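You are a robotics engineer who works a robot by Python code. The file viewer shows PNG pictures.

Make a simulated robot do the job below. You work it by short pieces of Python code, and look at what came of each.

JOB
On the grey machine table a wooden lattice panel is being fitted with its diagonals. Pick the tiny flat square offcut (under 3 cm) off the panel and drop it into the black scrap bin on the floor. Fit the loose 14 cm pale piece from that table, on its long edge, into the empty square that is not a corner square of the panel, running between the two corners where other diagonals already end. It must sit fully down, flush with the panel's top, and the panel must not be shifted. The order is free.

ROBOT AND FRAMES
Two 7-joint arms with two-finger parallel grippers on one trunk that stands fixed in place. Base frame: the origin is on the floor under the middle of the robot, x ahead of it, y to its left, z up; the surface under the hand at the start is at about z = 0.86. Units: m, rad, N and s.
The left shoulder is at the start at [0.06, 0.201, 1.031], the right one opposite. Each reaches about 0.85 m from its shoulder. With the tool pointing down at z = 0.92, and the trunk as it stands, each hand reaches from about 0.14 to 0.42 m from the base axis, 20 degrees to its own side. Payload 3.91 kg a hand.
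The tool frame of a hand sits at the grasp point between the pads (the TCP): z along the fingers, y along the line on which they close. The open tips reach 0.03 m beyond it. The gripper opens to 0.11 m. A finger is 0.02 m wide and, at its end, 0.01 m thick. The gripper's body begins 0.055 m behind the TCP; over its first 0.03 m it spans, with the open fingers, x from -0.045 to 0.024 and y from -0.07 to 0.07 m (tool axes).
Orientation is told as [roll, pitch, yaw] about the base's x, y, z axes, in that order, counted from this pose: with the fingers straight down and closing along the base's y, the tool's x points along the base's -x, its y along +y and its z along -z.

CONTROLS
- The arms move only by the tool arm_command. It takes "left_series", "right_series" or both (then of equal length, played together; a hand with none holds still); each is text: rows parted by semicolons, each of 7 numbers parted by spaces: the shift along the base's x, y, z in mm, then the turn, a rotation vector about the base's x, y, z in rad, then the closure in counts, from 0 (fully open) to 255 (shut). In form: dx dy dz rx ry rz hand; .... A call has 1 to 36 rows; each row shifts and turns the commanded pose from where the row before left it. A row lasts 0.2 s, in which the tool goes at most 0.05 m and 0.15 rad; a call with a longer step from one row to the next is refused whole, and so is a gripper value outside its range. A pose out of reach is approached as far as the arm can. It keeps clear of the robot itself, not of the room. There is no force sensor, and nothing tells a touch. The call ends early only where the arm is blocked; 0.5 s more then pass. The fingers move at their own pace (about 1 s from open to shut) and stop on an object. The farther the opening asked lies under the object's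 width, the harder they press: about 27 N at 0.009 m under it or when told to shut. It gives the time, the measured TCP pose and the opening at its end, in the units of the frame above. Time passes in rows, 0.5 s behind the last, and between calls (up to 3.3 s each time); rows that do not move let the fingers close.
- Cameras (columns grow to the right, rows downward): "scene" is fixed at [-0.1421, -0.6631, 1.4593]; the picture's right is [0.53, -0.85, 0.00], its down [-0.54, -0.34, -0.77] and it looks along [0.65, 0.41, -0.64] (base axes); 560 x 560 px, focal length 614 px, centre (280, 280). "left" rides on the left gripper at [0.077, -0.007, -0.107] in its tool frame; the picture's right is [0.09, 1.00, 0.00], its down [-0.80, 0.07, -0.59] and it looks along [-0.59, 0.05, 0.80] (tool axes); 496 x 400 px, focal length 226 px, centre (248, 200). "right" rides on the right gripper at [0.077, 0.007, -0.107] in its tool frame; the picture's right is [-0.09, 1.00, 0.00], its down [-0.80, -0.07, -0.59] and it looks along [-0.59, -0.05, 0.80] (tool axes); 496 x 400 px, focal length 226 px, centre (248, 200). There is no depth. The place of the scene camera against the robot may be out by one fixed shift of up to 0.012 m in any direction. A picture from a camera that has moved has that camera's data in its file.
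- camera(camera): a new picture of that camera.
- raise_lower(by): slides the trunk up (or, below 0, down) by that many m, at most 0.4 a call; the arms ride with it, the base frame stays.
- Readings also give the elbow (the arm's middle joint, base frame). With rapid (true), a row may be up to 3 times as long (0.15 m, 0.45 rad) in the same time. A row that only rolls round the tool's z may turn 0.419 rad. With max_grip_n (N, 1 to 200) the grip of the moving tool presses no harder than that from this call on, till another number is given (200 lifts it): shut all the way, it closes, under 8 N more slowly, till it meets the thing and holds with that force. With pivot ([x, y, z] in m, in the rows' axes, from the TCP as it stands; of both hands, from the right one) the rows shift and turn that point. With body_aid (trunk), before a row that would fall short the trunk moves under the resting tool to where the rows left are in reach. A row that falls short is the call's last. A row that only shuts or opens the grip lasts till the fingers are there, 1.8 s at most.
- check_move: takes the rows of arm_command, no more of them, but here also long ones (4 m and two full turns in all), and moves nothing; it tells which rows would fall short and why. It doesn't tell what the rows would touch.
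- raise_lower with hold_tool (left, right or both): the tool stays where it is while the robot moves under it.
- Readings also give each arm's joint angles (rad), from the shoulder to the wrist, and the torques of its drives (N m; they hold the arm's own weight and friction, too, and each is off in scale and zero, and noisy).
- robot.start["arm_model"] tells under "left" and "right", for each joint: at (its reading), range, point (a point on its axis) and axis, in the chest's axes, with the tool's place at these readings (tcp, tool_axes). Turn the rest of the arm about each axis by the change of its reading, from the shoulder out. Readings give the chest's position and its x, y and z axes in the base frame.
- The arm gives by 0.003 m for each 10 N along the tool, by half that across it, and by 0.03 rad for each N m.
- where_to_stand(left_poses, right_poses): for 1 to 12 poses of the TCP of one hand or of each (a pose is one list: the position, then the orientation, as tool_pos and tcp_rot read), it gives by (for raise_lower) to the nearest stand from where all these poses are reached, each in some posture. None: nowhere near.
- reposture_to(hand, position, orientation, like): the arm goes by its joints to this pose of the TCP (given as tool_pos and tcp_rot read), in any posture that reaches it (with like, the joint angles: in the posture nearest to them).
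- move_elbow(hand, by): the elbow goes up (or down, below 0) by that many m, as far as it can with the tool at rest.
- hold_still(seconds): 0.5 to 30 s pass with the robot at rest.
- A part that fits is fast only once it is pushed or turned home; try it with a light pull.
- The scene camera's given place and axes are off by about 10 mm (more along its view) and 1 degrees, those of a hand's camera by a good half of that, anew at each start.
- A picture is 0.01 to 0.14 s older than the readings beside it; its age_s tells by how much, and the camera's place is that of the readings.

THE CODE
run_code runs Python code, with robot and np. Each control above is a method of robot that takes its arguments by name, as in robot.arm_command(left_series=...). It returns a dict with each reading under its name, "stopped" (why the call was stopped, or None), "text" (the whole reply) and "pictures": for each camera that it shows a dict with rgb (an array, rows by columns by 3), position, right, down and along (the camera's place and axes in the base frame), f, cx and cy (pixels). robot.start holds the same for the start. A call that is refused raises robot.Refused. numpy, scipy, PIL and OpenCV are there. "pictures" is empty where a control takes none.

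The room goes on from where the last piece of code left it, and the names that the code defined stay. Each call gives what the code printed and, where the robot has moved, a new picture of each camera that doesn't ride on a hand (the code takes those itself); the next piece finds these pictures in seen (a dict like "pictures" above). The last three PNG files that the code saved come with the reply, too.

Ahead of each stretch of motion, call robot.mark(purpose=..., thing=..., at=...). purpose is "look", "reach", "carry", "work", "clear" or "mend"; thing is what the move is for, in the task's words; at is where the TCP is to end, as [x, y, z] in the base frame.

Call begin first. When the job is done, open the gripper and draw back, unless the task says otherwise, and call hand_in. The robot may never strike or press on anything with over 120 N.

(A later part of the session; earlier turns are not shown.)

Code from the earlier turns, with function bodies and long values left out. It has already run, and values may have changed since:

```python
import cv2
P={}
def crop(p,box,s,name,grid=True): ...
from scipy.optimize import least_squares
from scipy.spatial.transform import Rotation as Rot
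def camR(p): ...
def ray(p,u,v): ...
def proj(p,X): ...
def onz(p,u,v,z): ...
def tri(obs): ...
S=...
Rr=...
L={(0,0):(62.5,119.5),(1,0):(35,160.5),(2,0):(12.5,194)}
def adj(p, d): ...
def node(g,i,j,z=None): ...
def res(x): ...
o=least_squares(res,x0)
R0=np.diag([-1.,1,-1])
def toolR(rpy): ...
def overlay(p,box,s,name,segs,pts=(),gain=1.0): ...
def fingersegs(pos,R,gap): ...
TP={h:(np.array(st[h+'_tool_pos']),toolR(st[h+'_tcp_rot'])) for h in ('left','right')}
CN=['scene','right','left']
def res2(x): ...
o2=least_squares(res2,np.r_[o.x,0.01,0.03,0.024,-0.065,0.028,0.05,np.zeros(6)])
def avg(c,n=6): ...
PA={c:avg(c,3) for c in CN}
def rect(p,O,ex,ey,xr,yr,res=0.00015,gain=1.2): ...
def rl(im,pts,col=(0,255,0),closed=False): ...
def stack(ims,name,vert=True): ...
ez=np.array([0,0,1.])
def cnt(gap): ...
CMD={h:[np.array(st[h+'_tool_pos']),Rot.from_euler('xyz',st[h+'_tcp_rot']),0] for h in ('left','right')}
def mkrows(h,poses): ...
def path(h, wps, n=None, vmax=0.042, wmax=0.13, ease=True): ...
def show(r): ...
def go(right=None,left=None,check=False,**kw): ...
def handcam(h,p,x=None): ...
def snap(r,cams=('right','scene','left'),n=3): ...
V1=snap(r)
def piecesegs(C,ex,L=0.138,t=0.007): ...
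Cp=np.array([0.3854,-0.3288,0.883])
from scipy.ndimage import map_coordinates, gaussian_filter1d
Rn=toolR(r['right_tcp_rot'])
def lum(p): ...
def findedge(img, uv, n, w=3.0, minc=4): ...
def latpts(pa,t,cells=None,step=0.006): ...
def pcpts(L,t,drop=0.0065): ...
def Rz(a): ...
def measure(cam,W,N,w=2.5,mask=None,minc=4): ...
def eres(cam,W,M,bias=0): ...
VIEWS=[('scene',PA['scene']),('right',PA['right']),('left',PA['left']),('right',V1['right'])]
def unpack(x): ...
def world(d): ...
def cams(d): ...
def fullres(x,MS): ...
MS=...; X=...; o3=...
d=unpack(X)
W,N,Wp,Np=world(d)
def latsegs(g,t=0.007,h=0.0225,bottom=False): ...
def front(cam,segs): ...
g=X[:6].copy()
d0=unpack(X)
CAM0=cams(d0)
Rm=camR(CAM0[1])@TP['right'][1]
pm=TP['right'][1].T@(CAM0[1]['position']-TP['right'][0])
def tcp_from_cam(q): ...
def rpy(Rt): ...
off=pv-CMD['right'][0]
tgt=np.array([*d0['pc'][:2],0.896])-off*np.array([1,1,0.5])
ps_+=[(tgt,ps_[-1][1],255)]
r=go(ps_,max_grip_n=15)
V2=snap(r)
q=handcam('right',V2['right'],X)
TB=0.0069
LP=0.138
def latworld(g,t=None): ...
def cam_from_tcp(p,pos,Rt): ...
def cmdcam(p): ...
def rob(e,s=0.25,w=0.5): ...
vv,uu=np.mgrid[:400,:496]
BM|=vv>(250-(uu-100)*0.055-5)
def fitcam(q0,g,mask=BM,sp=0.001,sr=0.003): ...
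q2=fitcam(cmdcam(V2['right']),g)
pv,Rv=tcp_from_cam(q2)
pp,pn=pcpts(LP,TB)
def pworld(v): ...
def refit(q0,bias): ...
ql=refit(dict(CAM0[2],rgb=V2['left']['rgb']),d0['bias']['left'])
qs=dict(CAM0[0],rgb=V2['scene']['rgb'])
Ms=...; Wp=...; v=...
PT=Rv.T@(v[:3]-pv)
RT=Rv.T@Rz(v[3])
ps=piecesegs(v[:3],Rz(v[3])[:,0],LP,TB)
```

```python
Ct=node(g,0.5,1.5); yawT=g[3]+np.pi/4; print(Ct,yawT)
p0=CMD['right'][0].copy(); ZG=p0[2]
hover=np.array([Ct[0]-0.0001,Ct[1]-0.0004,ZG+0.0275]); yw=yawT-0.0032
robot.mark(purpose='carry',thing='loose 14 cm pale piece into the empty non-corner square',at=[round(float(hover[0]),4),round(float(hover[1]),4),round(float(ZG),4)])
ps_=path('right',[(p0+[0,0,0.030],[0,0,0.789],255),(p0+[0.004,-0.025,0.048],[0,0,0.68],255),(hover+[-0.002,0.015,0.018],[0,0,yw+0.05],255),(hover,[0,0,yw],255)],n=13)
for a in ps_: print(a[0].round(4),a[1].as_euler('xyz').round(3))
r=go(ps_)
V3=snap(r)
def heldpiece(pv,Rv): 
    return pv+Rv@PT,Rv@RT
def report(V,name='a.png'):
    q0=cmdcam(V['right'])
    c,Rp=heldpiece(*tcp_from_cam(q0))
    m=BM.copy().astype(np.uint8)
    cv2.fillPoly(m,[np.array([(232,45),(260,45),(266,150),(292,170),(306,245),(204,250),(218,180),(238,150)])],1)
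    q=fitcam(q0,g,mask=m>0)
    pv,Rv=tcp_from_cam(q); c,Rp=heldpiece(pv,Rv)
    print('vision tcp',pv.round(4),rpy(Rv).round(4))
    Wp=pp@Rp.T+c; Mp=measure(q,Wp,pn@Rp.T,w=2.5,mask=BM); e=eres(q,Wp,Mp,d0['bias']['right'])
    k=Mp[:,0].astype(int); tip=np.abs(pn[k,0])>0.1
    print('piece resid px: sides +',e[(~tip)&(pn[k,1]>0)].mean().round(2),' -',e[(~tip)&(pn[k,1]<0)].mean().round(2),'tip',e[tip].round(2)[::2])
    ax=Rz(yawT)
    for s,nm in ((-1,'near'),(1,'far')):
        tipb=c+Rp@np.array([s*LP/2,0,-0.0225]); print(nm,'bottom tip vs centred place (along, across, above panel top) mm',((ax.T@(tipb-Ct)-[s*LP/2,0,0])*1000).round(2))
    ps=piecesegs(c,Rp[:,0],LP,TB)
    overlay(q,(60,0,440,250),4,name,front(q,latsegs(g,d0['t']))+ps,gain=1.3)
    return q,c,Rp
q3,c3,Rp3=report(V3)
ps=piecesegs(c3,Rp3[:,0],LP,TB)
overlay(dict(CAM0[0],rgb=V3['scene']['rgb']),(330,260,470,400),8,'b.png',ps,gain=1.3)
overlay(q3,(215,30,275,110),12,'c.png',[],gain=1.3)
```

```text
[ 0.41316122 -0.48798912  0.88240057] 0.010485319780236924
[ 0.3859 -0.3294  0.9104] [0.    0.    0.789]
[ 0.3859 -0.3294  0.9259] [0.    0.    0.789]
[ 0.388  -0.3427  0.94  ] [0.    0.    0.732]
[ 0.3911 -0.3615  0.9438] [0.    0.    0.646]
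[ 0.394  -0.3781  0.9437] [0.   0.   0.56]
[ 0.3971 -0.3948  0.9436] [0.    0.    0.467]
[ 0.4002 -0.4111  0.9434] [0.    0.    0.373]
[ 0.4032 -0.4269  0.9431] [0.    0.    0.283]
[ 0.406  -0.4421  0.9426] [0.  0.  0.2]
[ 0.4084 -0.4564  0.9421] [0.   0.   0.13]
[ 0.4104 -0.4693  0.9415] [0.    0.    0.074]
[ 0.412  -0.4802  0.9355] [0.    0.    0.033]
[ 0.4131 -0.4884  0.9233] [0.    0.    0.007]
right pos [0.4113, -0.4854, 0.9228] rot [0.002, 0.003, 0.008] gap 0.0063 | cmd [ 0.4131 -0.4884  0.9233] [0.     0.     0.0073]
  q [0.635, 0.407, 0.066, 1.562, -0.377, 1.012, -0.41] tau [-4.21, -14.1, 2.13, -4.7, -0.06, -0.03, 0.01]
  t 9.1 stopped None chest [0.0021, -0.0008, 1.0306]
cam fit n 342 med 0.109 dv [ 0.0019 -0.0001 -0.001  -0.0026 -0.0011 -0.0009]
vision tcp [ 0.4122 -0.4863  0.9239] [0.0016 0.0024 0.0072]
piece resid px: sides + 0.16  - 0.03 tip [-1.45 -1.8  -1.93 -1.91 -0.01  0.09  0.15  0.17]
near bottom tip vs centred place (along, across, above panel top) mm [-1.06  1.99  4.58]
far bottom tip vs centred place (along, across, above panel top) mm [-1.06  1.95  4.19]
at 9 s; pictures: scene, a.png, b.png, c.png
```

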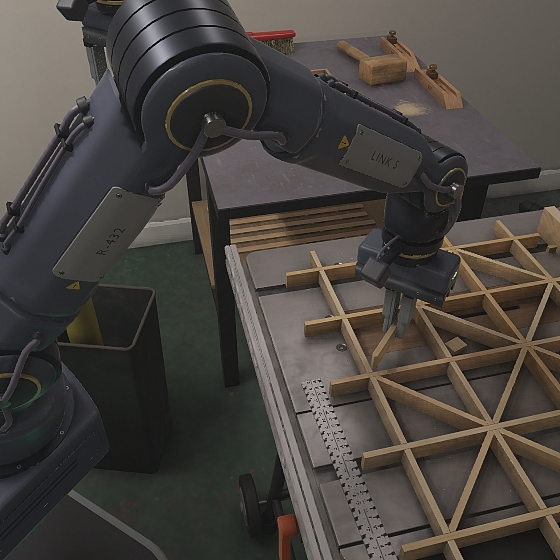

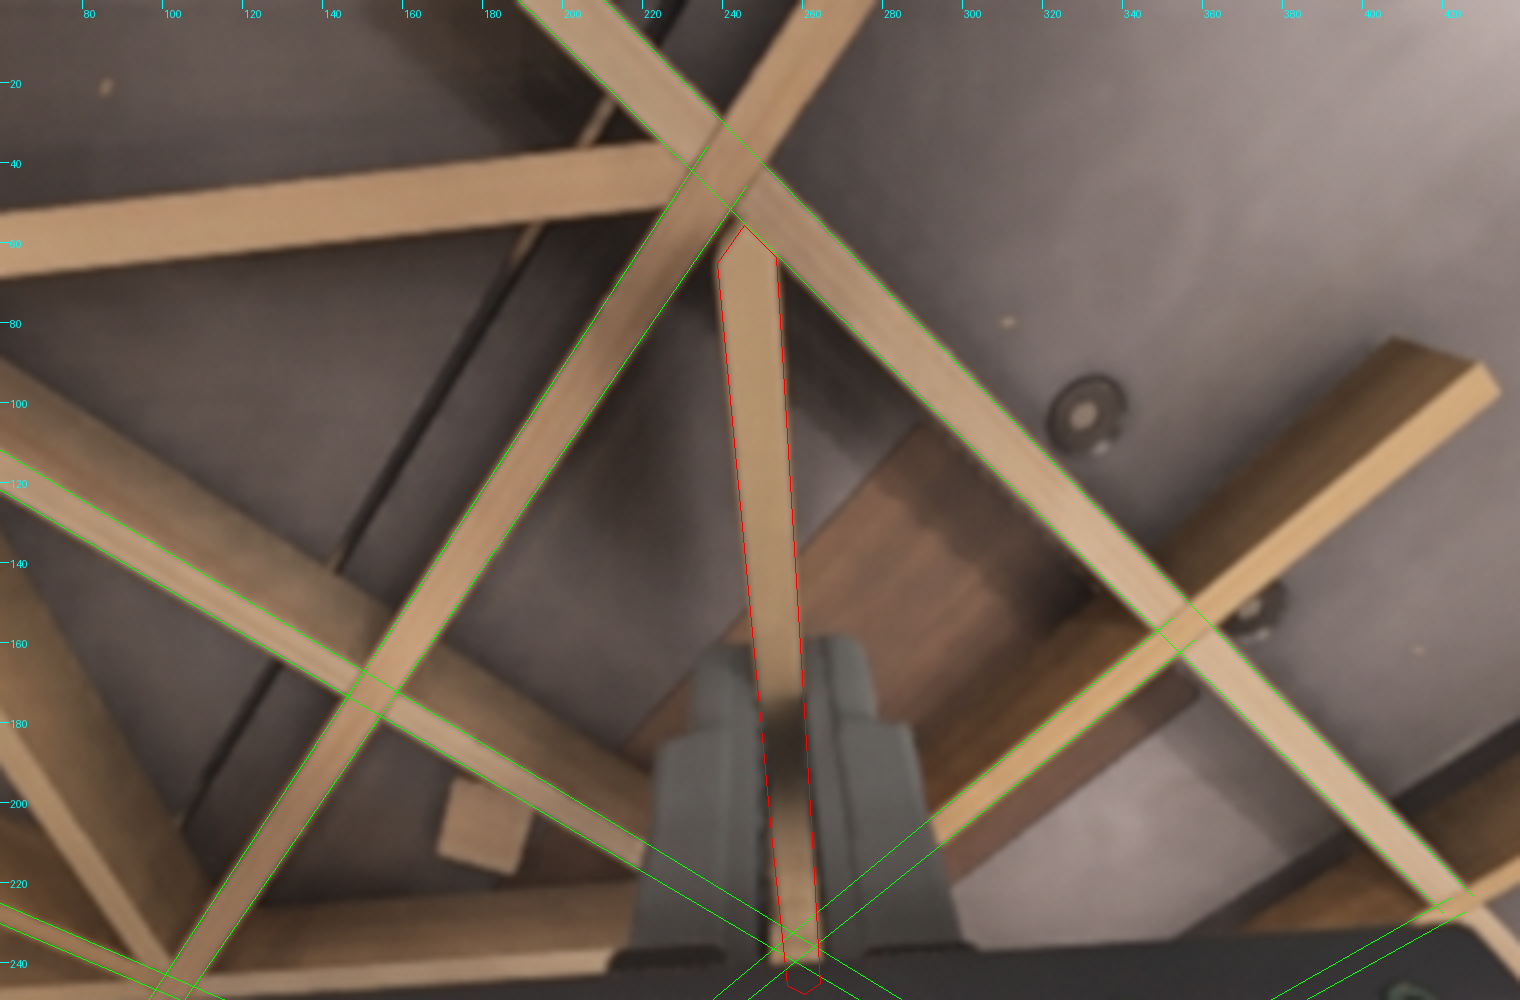

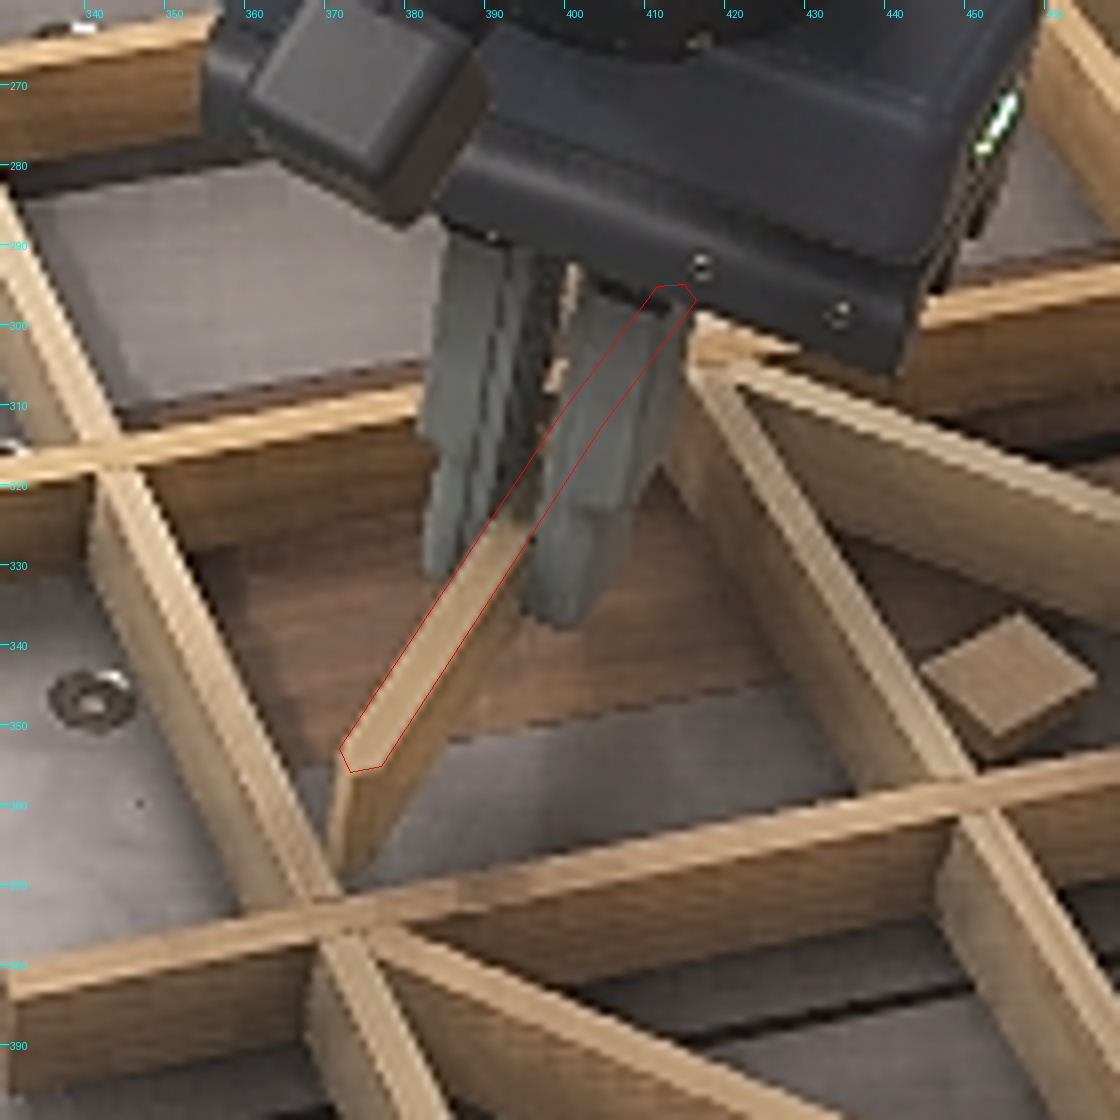

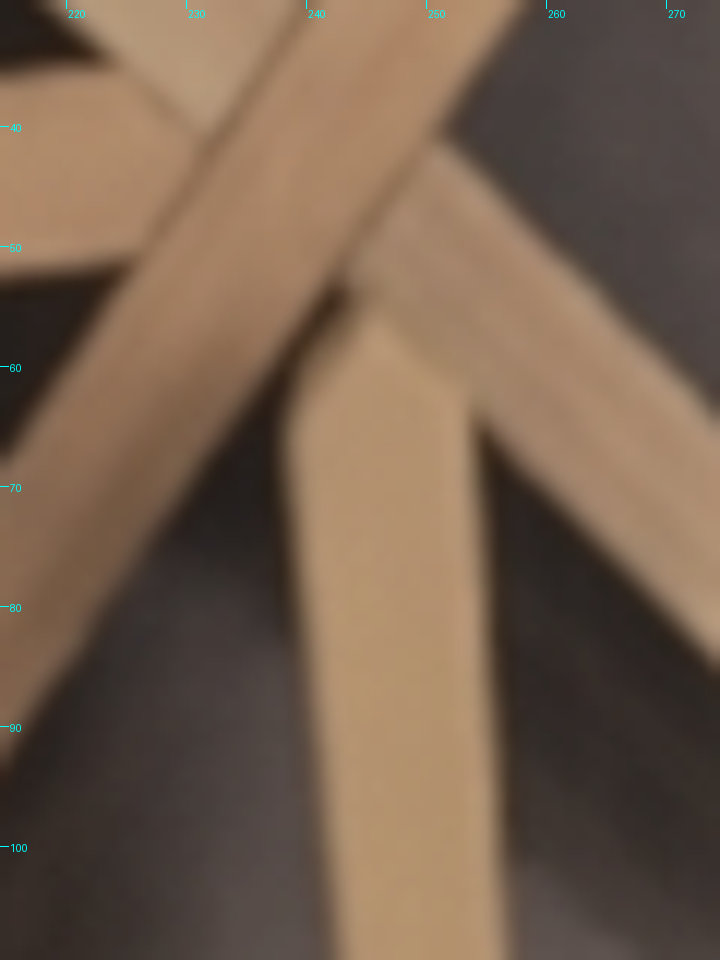

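```python
V3b=snap(r,cams=('right','scene'))
print(V3['right']['position'],V3b['right']['position'],V3b['r_right'].keys())
q3,c3,Rp3=report(V3b)
```

```text
[ 0.3346 -0.4805  1.0308] [ 0.3346 -0.4805  1.0308] dict_keys(['stopped', 'text', 'taken', 'pictures'])
cam fit n 334 med 0.106 dv [ 0.0019 -0.0001 -0.001  -0.0026 -0.0011 -0.0009]
vision tcp [ 0.4122 -0.4863  0.9239] [0.0017 0.0024 0.0072]
piece resid px: sides + 0.16  - 0.02 tip [-1.45 -1.79 -1.88 -1.85  0.01  0.17  0.2   0.23]
near bottom tip vs centred place (along, across, above panel top) mm [-1.06  1.99  4.58]
far bottom tip vs centred place (along, across, above panel top) mm [-1.06  1.95  4.2 ]
at 9 s; pictures: a.png
```

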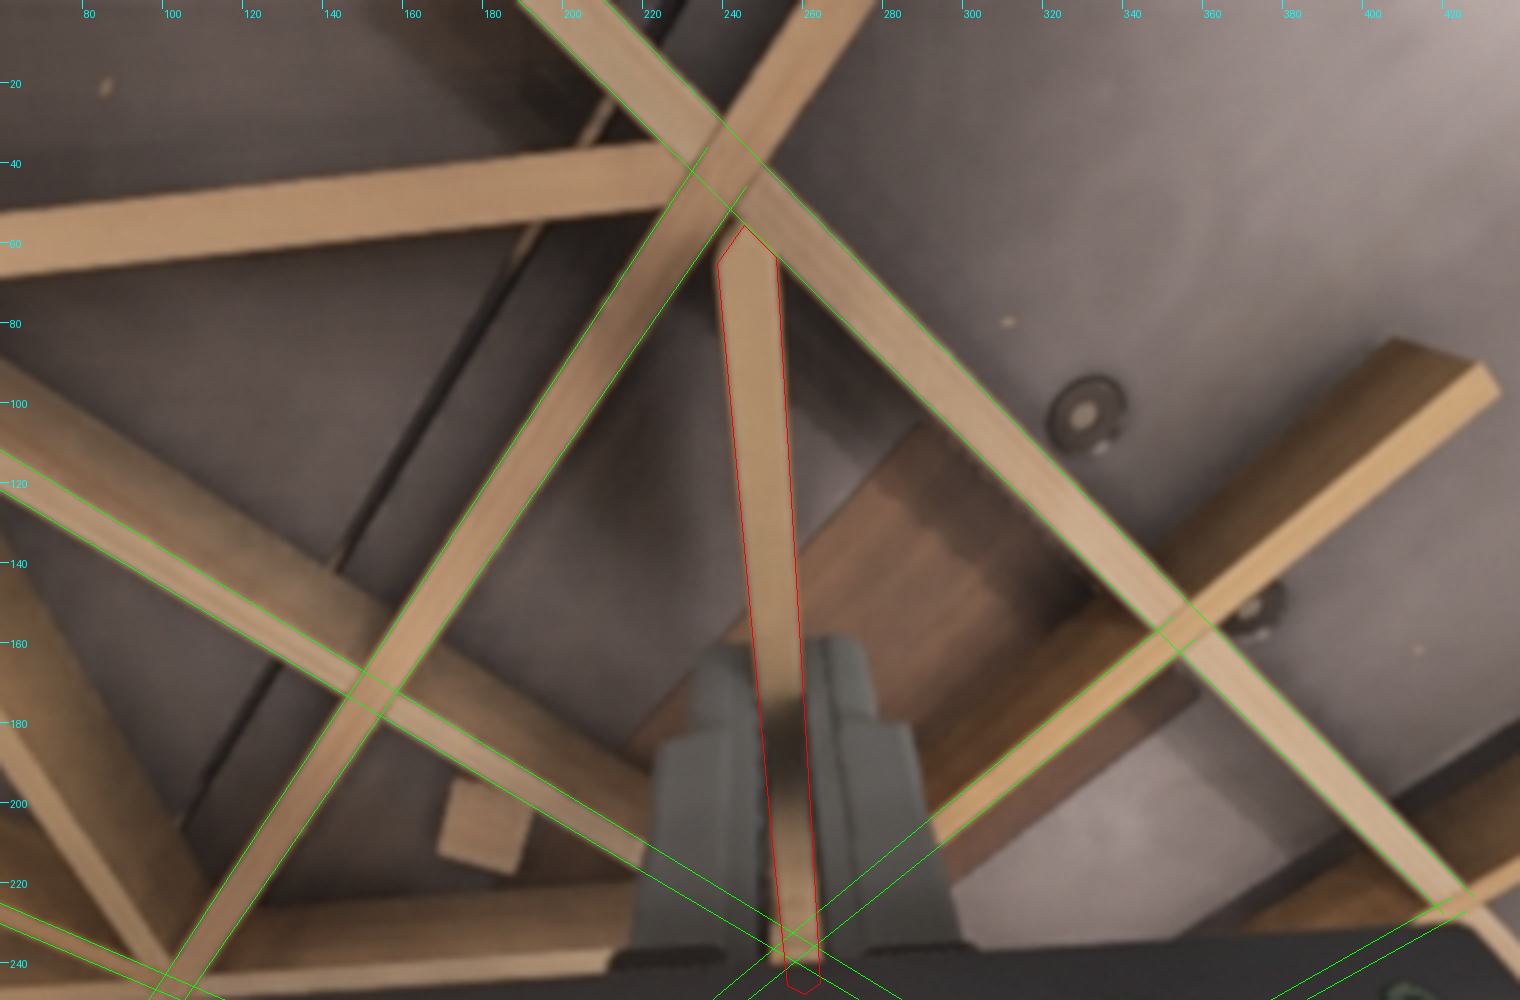

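```python
p=CMD['right'][0]+np.array([0.00108,-0.00195,-0.0023])
r=go(path('right',[(p,[0,0,yw],255)],n=2))
V4=snap(r,cams=('right','scene'))
q4,c4,Rp4=report(V4)
overlay(q4,(215,30,275,110),12,'c.png',[],gain=1.3)
```

```text
right pos [0.4127, -0.4894, 0.9223] rot [0.002, 0.003, 0.01] gap 0.0063 | cmd [ 0.4141 -0.4903  0.921 ] [0.     0.     0.0073]
  q [0.641, 0.414, 0.065, 1.553, -0.375, 1.011, -0.419] tau [-4.08, -13.21, 2.43, -5.08, 0.0, 0.03, 0.01]
  t 10.0 stopped None chest [0.002, -0.0008, 1.0306]
cam fit n 336 med 0.081 dv [ 0.0009  0.0002 -0.0018 -0.0021 -0.0011  0.0004]
vision tcp [ 0.4131 -0.4892  0.9224] [0.0008 0.0021 0.0083]
piece resid px: sides + 0.19  - 0.08 tip [-0.26 -0.19 -0.06  0.01]
near bottom tip vs centred place (along, across, above panel top) mm [-0.22 -1.08  3.14]
far bottom tip vs centred place (along, across, above panel top) mm [-0.22 -0.97  2.8 ]
at 10 s; pictures: scene, a.png, c.png
```

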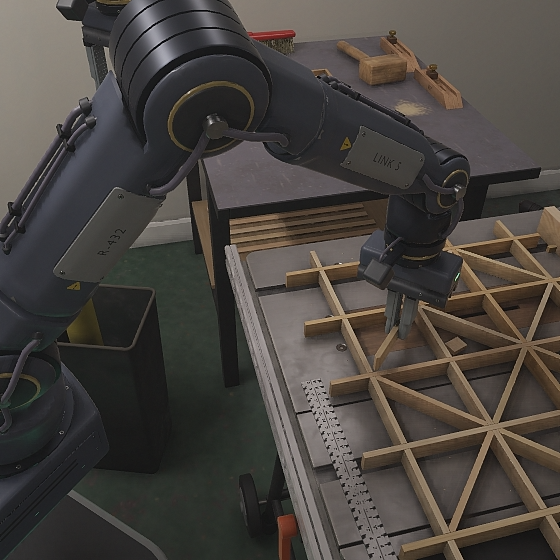

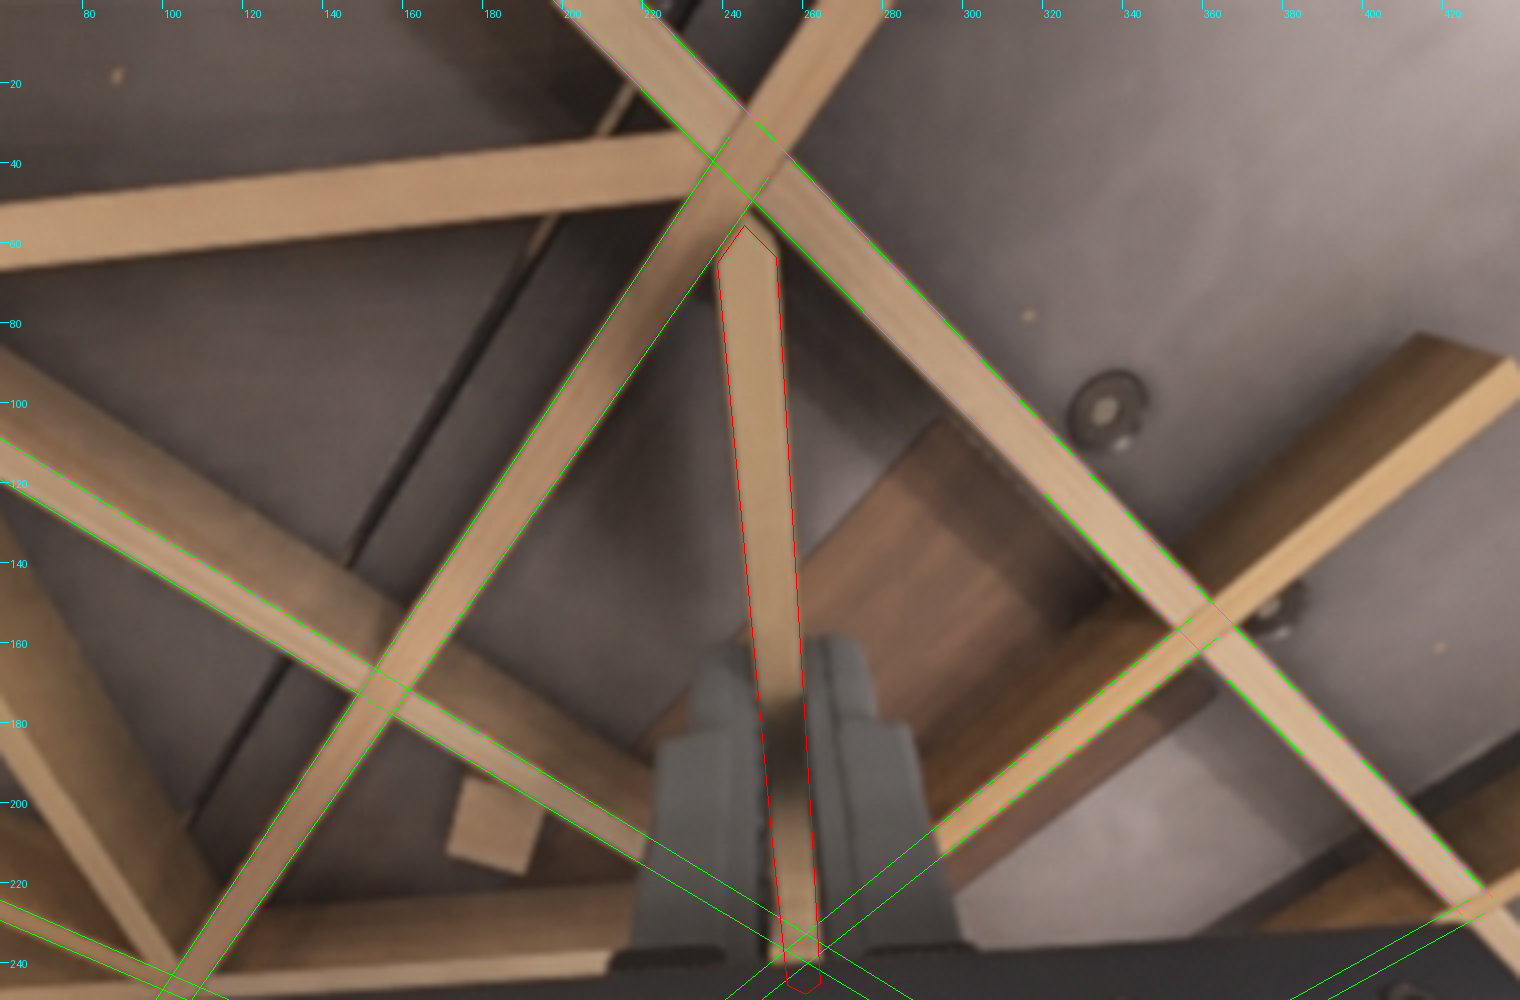

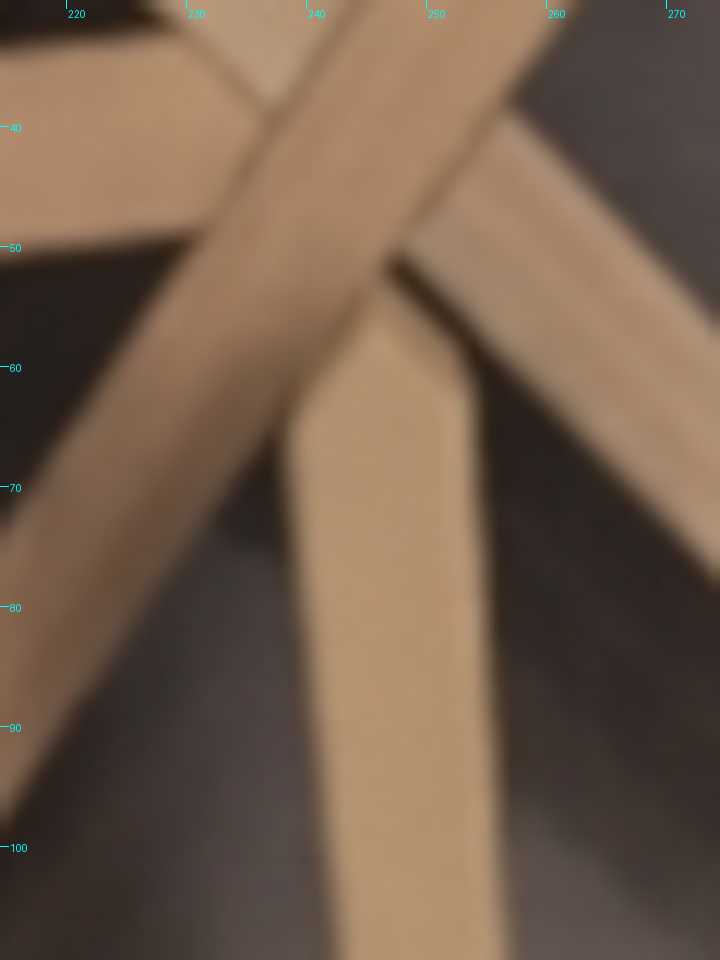

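```python
p=CMD['right'][0]+np.array([0.0002,0.0009,-0.0014])
r=go(path('right',[(p,[0,0,yw-0.0005],255)],n=2))
V5=snap(r,cams=('right','scene'))
q5,c5,Rp5=report(V5)
overlay(q5,(215,30,275,110),12,'c.png',[],gain=1.3)
```

```text
right pos [0.4129, -0.4877, 0.9196] rot [0.001, 0.003, 0.01] gap 0.0063 | cmd [ 0.4143 -0.4894  0.9196] [0.     0.     0.0068]
  q [0.639, 0.415, 0.065, 1.557, -0.377, 1.007, -0.414] tau [-4.01, -13.47, 2.25, -4.87, -0.03, -0.07, -0.04]
  t 10.6 stopped None chest [0.002, -0.0008, 1.0306]
cam fit n 339 med 0.074 dv [ 0.0011  0.0002 -0.0019 -0.002  -0.0013  0.0007]
vision tcp [ 0.4133 -0.4881  0.9211] [0.0008 0.0019 0.0082]
piece resid px: sides + 0.19  - 0.05 tip [-0.98 -1.14 -1.08 -0.69 -1.71 -1.97]
near bottom tip vs centred place (along, across, above panel top) mm [-0.01  0.09  1.77]
far bottom tip vs centred place (along, across, above panel top) mm [-0.01  0.18  1.46]
at 11 s; pictures: scene, a.png, c.png
```

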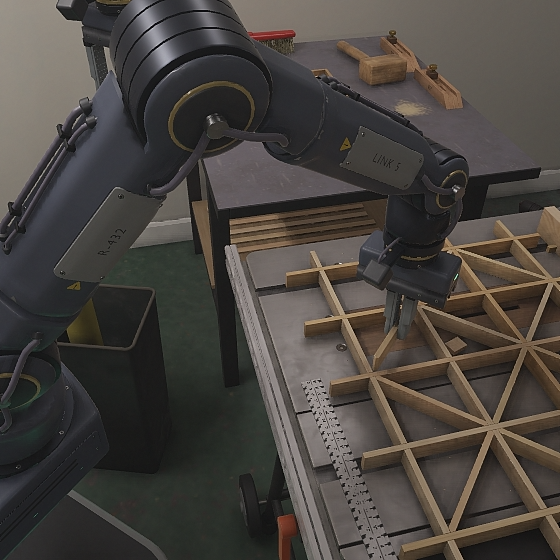

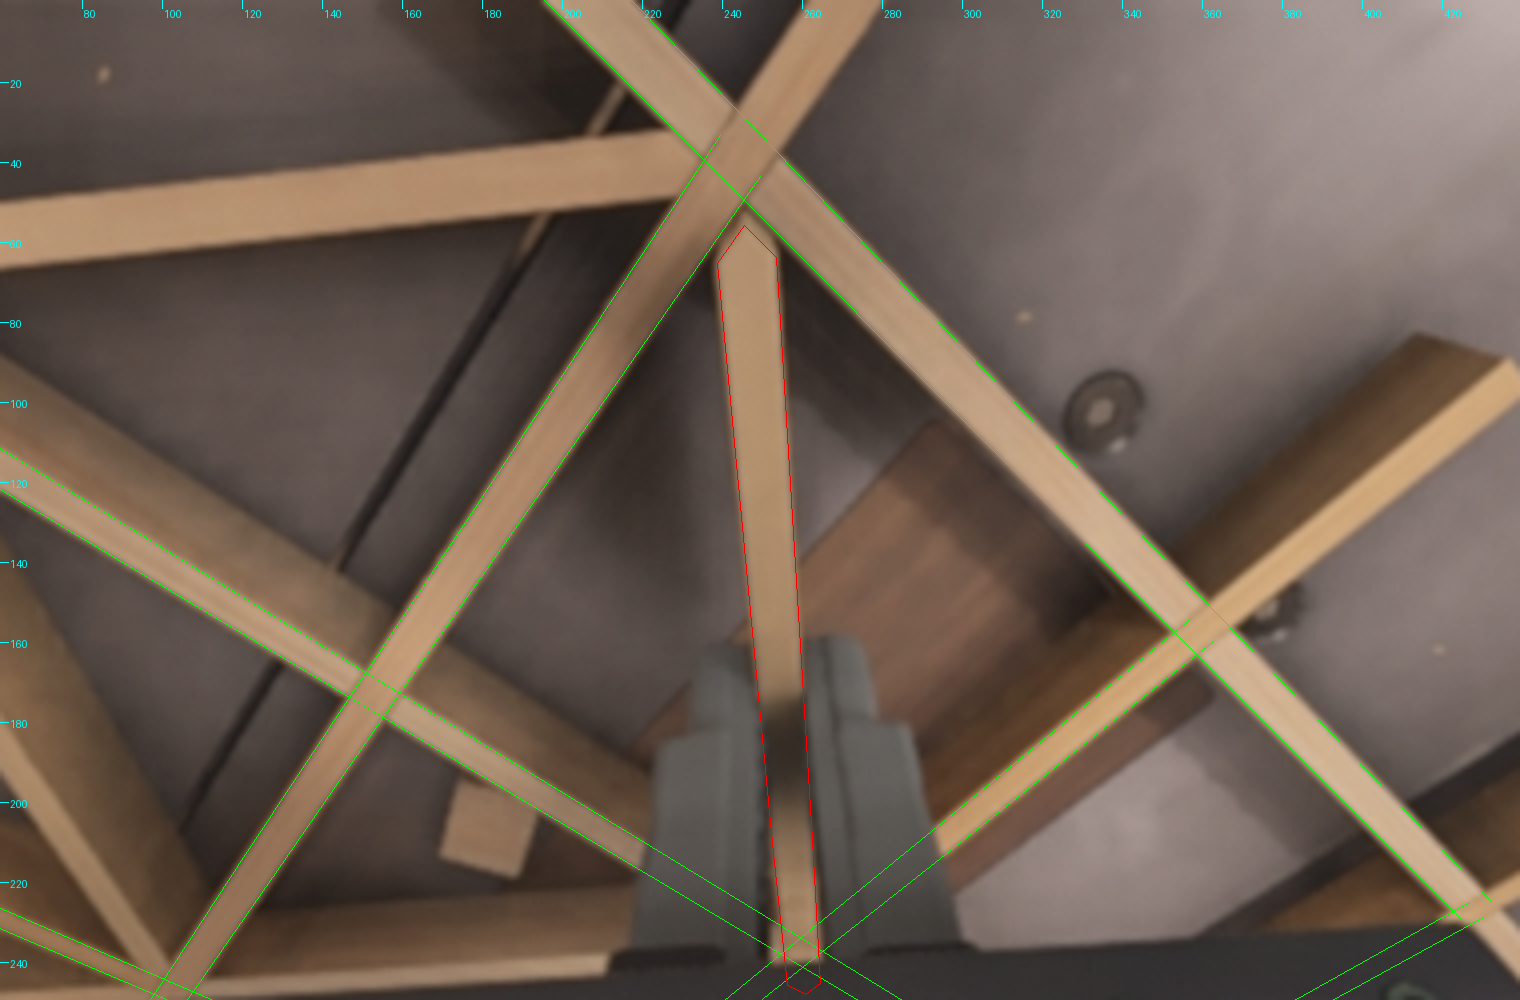

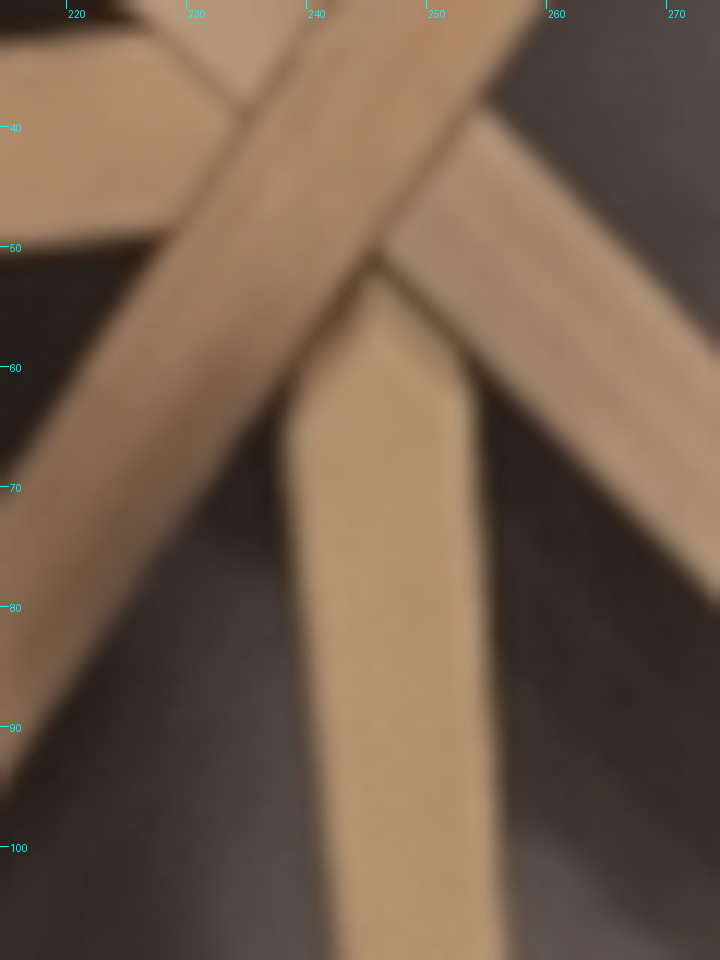

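```python
p=CMD['right'][0]+np.array([0,-0.0001,-0.0075])
r=go(path('right',[(p,[0,0,yw-0.0005],255)],n=4,ease=False))
V6=snap(r,cams=('right','scene'))
q6,c6,Rp6=report(V6)
overlay(q6,(215,30,275,110),12,'c.png',[],gain=1.3)
overlay(dict(CAM0[0],rgb=V6['scene']['rgb']),(330,260,470,400),8,'b.png',piecesegs(c6,Rp6[:,0],LP,TB),gain=1.3)
```

```text
right pos [0.4136, -0.4867, 0.9144] rot [0.005, -0.001, 0.011] gap 0.0062 | cmd [ 0.4143 -0.4895  0.9121] [0.     0.     0.0068]
  q [0.641, 0.424, 0.063, 1.564, -0.377, 0.988, -0.414] tau [-3.85, -12.16, 2.33, -4.52, 0.11, -0.33, 0.02]
  t 11.7 stopped None chest [0.0016, -0.0006, 1.0306]
cam fit n 342 med 0.086 dv [ 0.0015  0.0001 -0.003   0.0031 -0.0017  0.0014]
vision tcp [ 0.4131 -0.4877  0.9148] [ 0.0003 -0.0031  0.009 ]
piece resid px: sides + 0.29  - -0.09 tip [-1.51 -1.6  -1.59 -1.56 -1.11 -1.2  -1.2  -1.21]
near bottom tip vs centred place (along, across, above panel top) mm [-0.03  0.34 -4.87]
far bottom tip vs centred place (along, across, above panel top) mm [-0.03  0.54 -4.49]
at 12 s; pictures: scene, a.png, c.png, b.png
```

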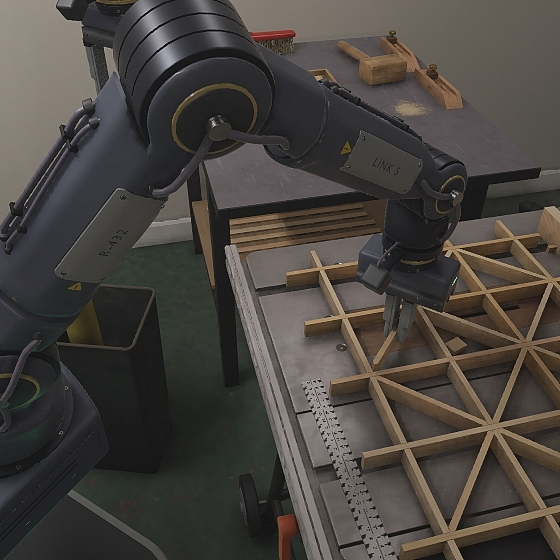

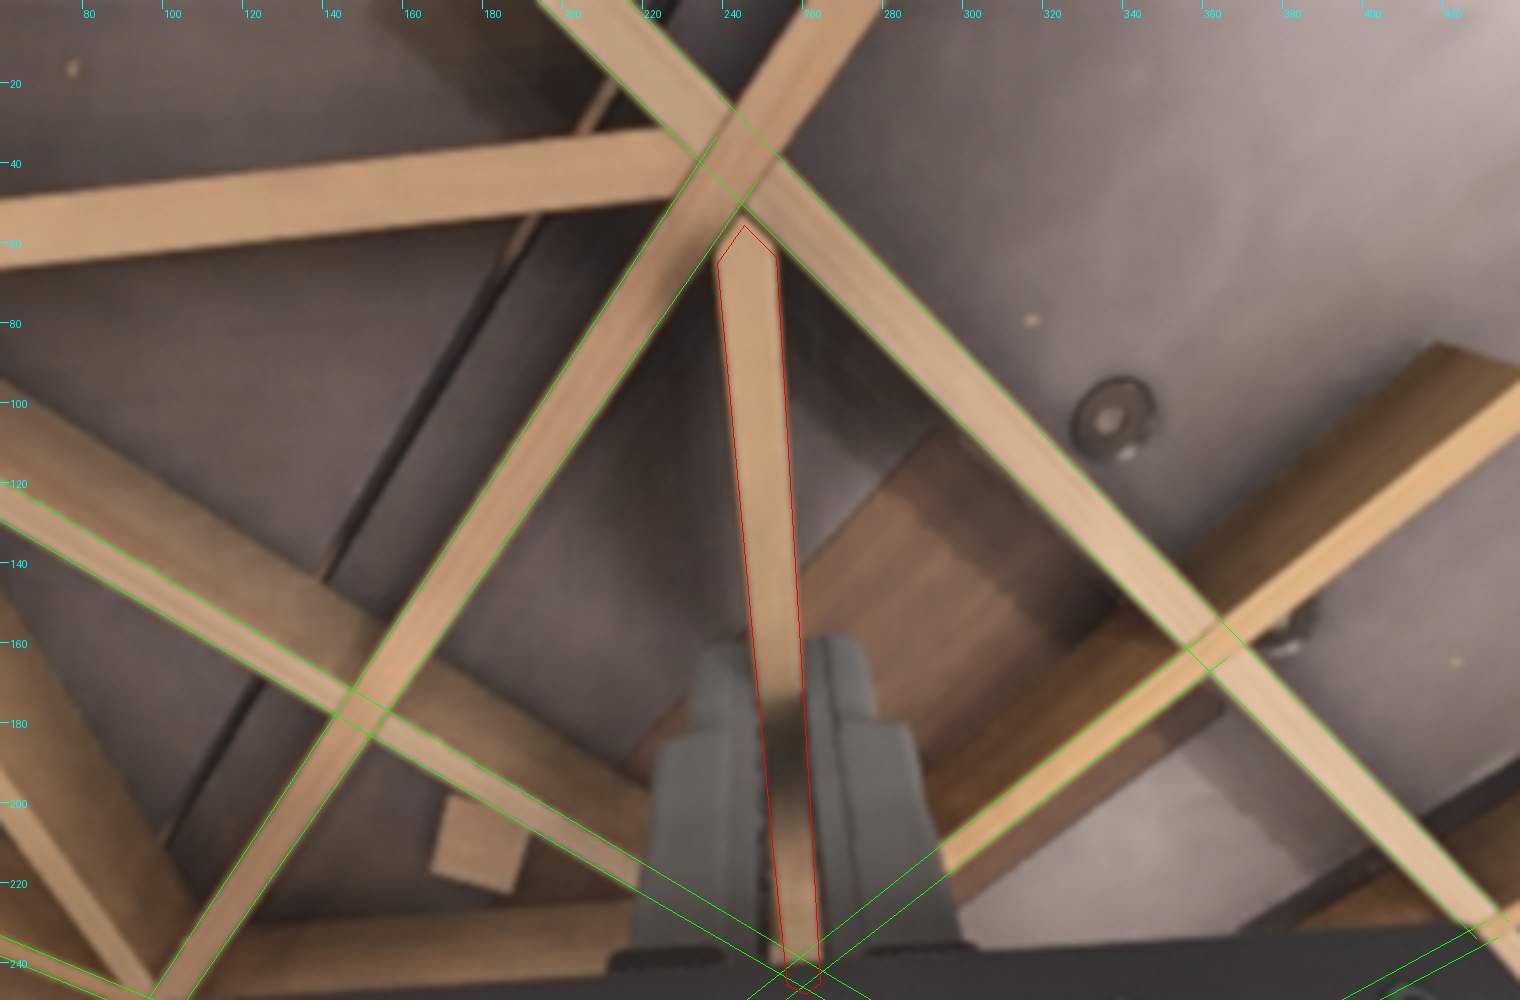

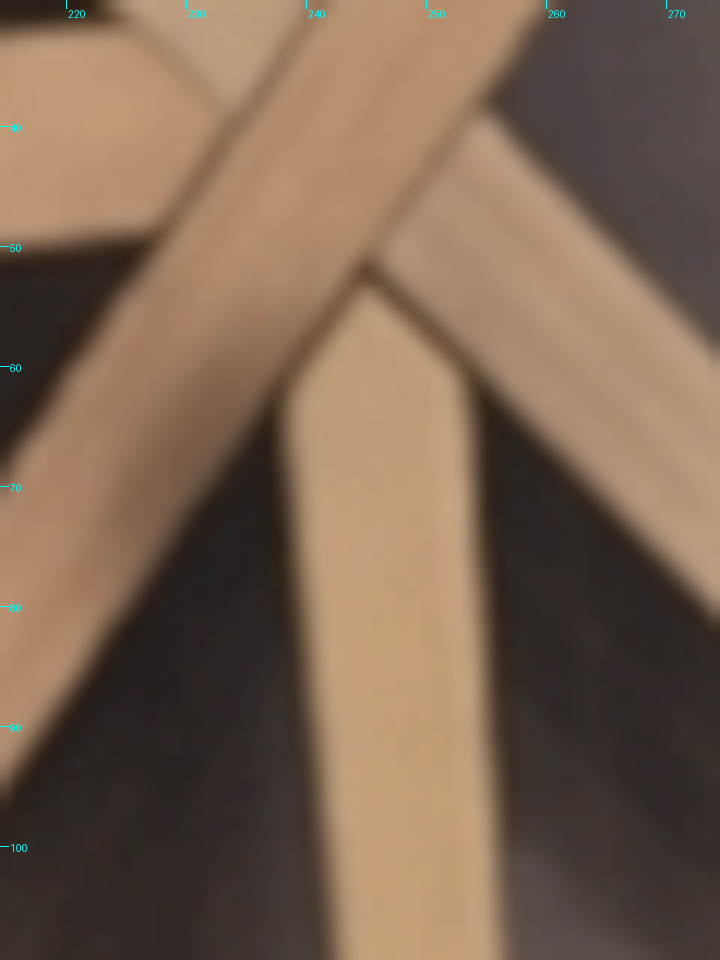

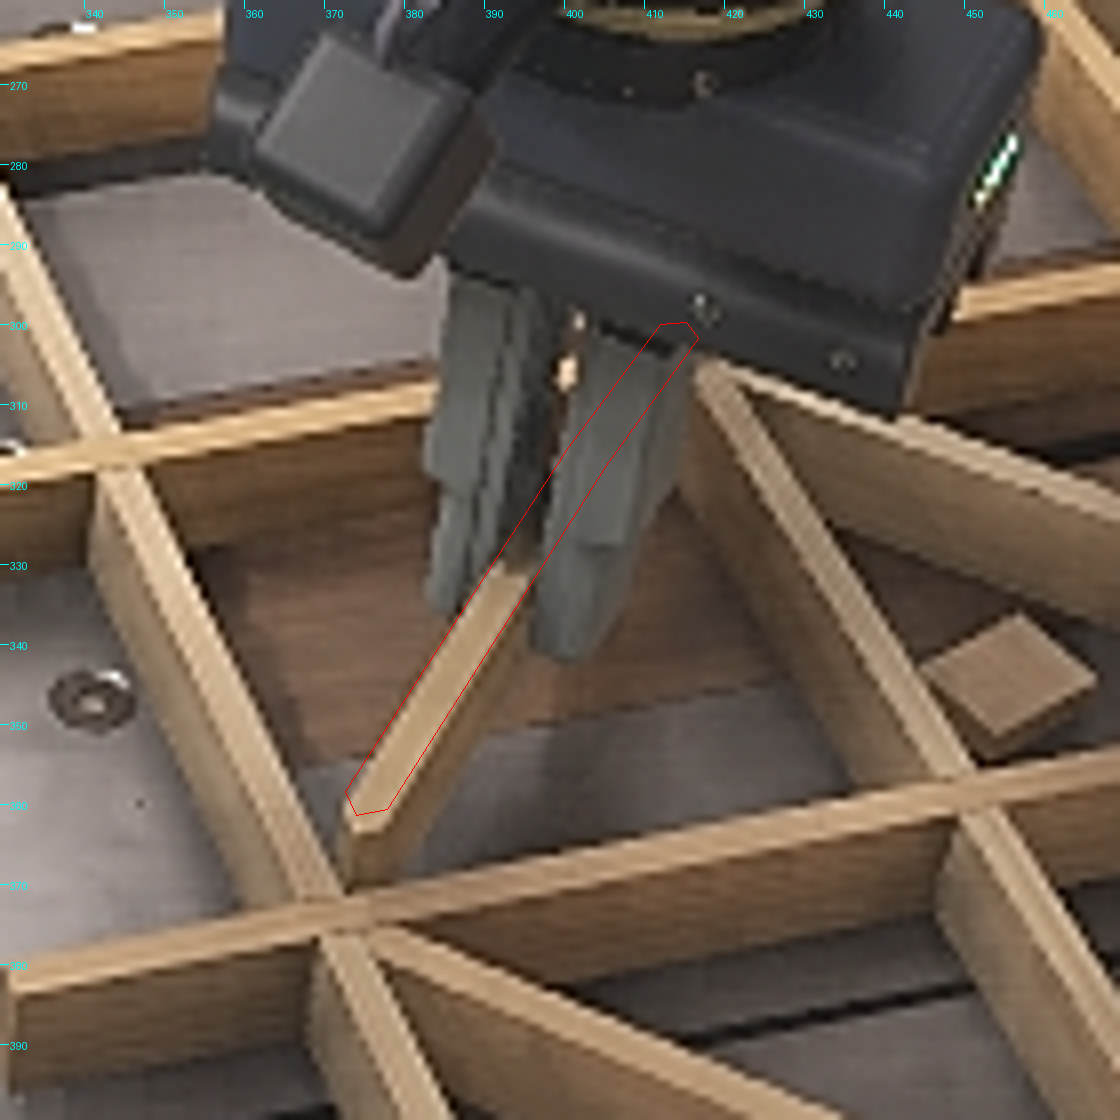

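```python
def pcpts2(La,Lb,t,drop,kink):
    pts=[];nn=[]
    zf=lambda x:-drop*max(0,x-kink)/(0.069-kink)
    for s in (-1,1):
        for x in np.arange(-0.061,0.0611,0.002): pts.append((x,s*t/2,zf(x))); nn.append((0,s,0))
        for e,a in ((-1,La),(1,Lb)):
            b=a-t/2
            for u in (0.35,0.45,0.55,0.65):
                for rep in range(2): pts.append((e*(b+u*t/2),s*t/2*(1-u),zf(e*(b+u*t/2)))); nn.append((e*.7071,s*.7071,0))
    return np.array(pts),np.array(nn,float)
CC=[CAM0[0],CAM0[1],CAM0[2],CAM0[3]]; BB=[d0['bias'][c] for c,_ in VIEWS]
def w2(v):
    p_,n_=pcpts2(v[4],v[5],TB,v[6],v[7]); R=Rz(v[3]); c=d0['pc'][:3]+Rz(d0['pc'][3])[:,1]*v[0]+ez*v[1]
    return p_@R.T+c,n_@R.T
v=np.array([0,0,0,d0['pc'][3],0.069,0.069,0.0065,0.022])
for w in (1.5,1.5):
    Ms=[measure(q,*w2(v),w=w) for q in CC]
    f=lambda v:np.concatenate([rob(eres(q,w2(v)[0],M,b)) for q,M,b in zip(CC,Ms,BB)]+[[v[1]/0.0002,v[2]]])
    v=least_squares(f,v,x_scale=1e-3).x
print(v.round(5))
for q,M,b in zip(CC,Ms,BB):
    e=eres(q,w2(v)[0],M,b); k=M[:,0].astype(int); n_=pcpts2(v[4],v[5],TB,v[6],v[7])[1][k]
    print('near',e[n_[:,0]<-.1][::2].round(2),'far',e[n_[:,0]>.1][::2].round(2))
def prism(c,R,La,Lb,t=TB,drop=0.0065,kink=0.022,h=0.0225):
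    top=[(-La,0,0),(-La+t/2,t/2,0),(kink,t/2,0),(Lb-t/2,t/2,-drop*.93),(Lb,0,-drop),(Lb-t/2,-t/2,-drop*.93),(kink,-t/2,0),(-La+t/2,-t/2,0)]
    T=[c+R@np.array(a) for a in top]; B=[c+R@np.array([a[0],a[1],-h]) for a in top]
    n=len(T); return [(T[i],T[(i+1)%n],(255,0,0)) for i in range(n)]+[(B[i],B[(i+1)%n],(0,0,255)) for i in range(n)]+[(T[i],B[i],(0,200,255)) for i in (0,1,3,4,5,7)]
c=d0['pc'][:3]+Rz(d0['pc'][3])[:,1]*v[0]+ez*v[1]
sg=prism(c,Rz(v[3]),v[4],v[5],drop=v[6],kink=v[7])
overlay(CAM0[2],(70,62,108,92),30,'a.png',sg,gain=1.4)
overlay(CAM0[0],(278,328,302,358),30,'b.png',sg,gain=1.4)
# tilt of the held piece now
qs6=dict(CAM0[0],rgb=V6['scene']['rgb'])
def heldfit(q,qs,v0):
    v=v0.copy()
    for w in (3,2,1.5):
        Wp,Np=pworld(v); Ms=[measure(q,Wp,Np,w=min(w,2),mask=BM),measure(qs,Wp,Np,w=w)]
        Ms[1]=Ms[1][pp[Ms[1][:,0].astype(int),0]<-0.012]
        f=lambda v:np.concatenate([rob(eres(q_,pworld(v)[0],M,d0['bias'][c_])) for q_,M,c_ in zip((q,qs),Ms,('right','scene'))]+[[(v[2]-v0[2])/0.001]])
        v=least_squares(f,v,x_scale=1e-3).x
    R=Rot.from_euler('xyz',[0,v[4],v[3]]).as_matrix(); ax=Rz(yawT)
    print('held fit',v.round(5),[len(m) for m in Ms])
    for s,nm in ((-1,'near'),(1,'far')):
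        tipb=v[:3]+R@np.array([s*LP/2,0,-0.0225]); print(' ',nm,'bottom tip mm',((ax.T@(tipb-Ct)-[s*LP/2,0,0])*1000).round(2))
    return v,R
v5,_=heldfit(q5,dict(CAM0[0],rgb=V5['scene']['rgb']),np.r_[c5,yawT,0])
v6,R6=heldfit(q6,qs6,np.r_[c6,yawT,-0.06])
overlay(qs6,(355,290,430,385),12,'c.png',prism(v6[:3],R6,.069,.069),gain=1.3)
```

```text
[-1.0000e-05  7.0000e-05 -0.0000e+00  7.8766e-01  6.9030e-02  7.0320e-02
  7.8700e-03  2.3050e-02]
near [ 0.07  0.03  0.03  0.04 -0.05 -0.09 -0.06  0.03] far [ 0.03 -0.01 -0.07 -0.12  0.07  0.04  0.01 -0.04]
near [0.26 0.24 0.22 0.2  0.07 0.05 0.08 0.1 ] far [-0.07 -0.11 -0.14 -0.14  0.22  0.27  0.25  0.21]
near [] far [ 0.03  0.01  0.01  0.02 -0.07 -0.03  0.01 -0.06]
near [ 0.01 -0.02  0.02  0.    0.   -0.06 -0.19 -0.28] far [ 0.19  0.12  0.05  0.01 -0.02 -0.07 -0.1  -0.12]
held fit [ 0.41253 -0.48789  0.90644  0.0111   0.00526] [91, 66]
  near bottom tip mm [-0.75  0.06  1.9 ]
  far bottom tip mm [-0.75  0.15  1.18]
held fit [ 0.41234 -0.48763  0.90085  0.01375 -0.06263] [94, 66]
  near bottom tip mm [ 0.73  0.15 -8.32]
  far bottom tip mm [0.45 0.6  0.32]
at 12 s; pictures: a.png, b.png, c.png
```

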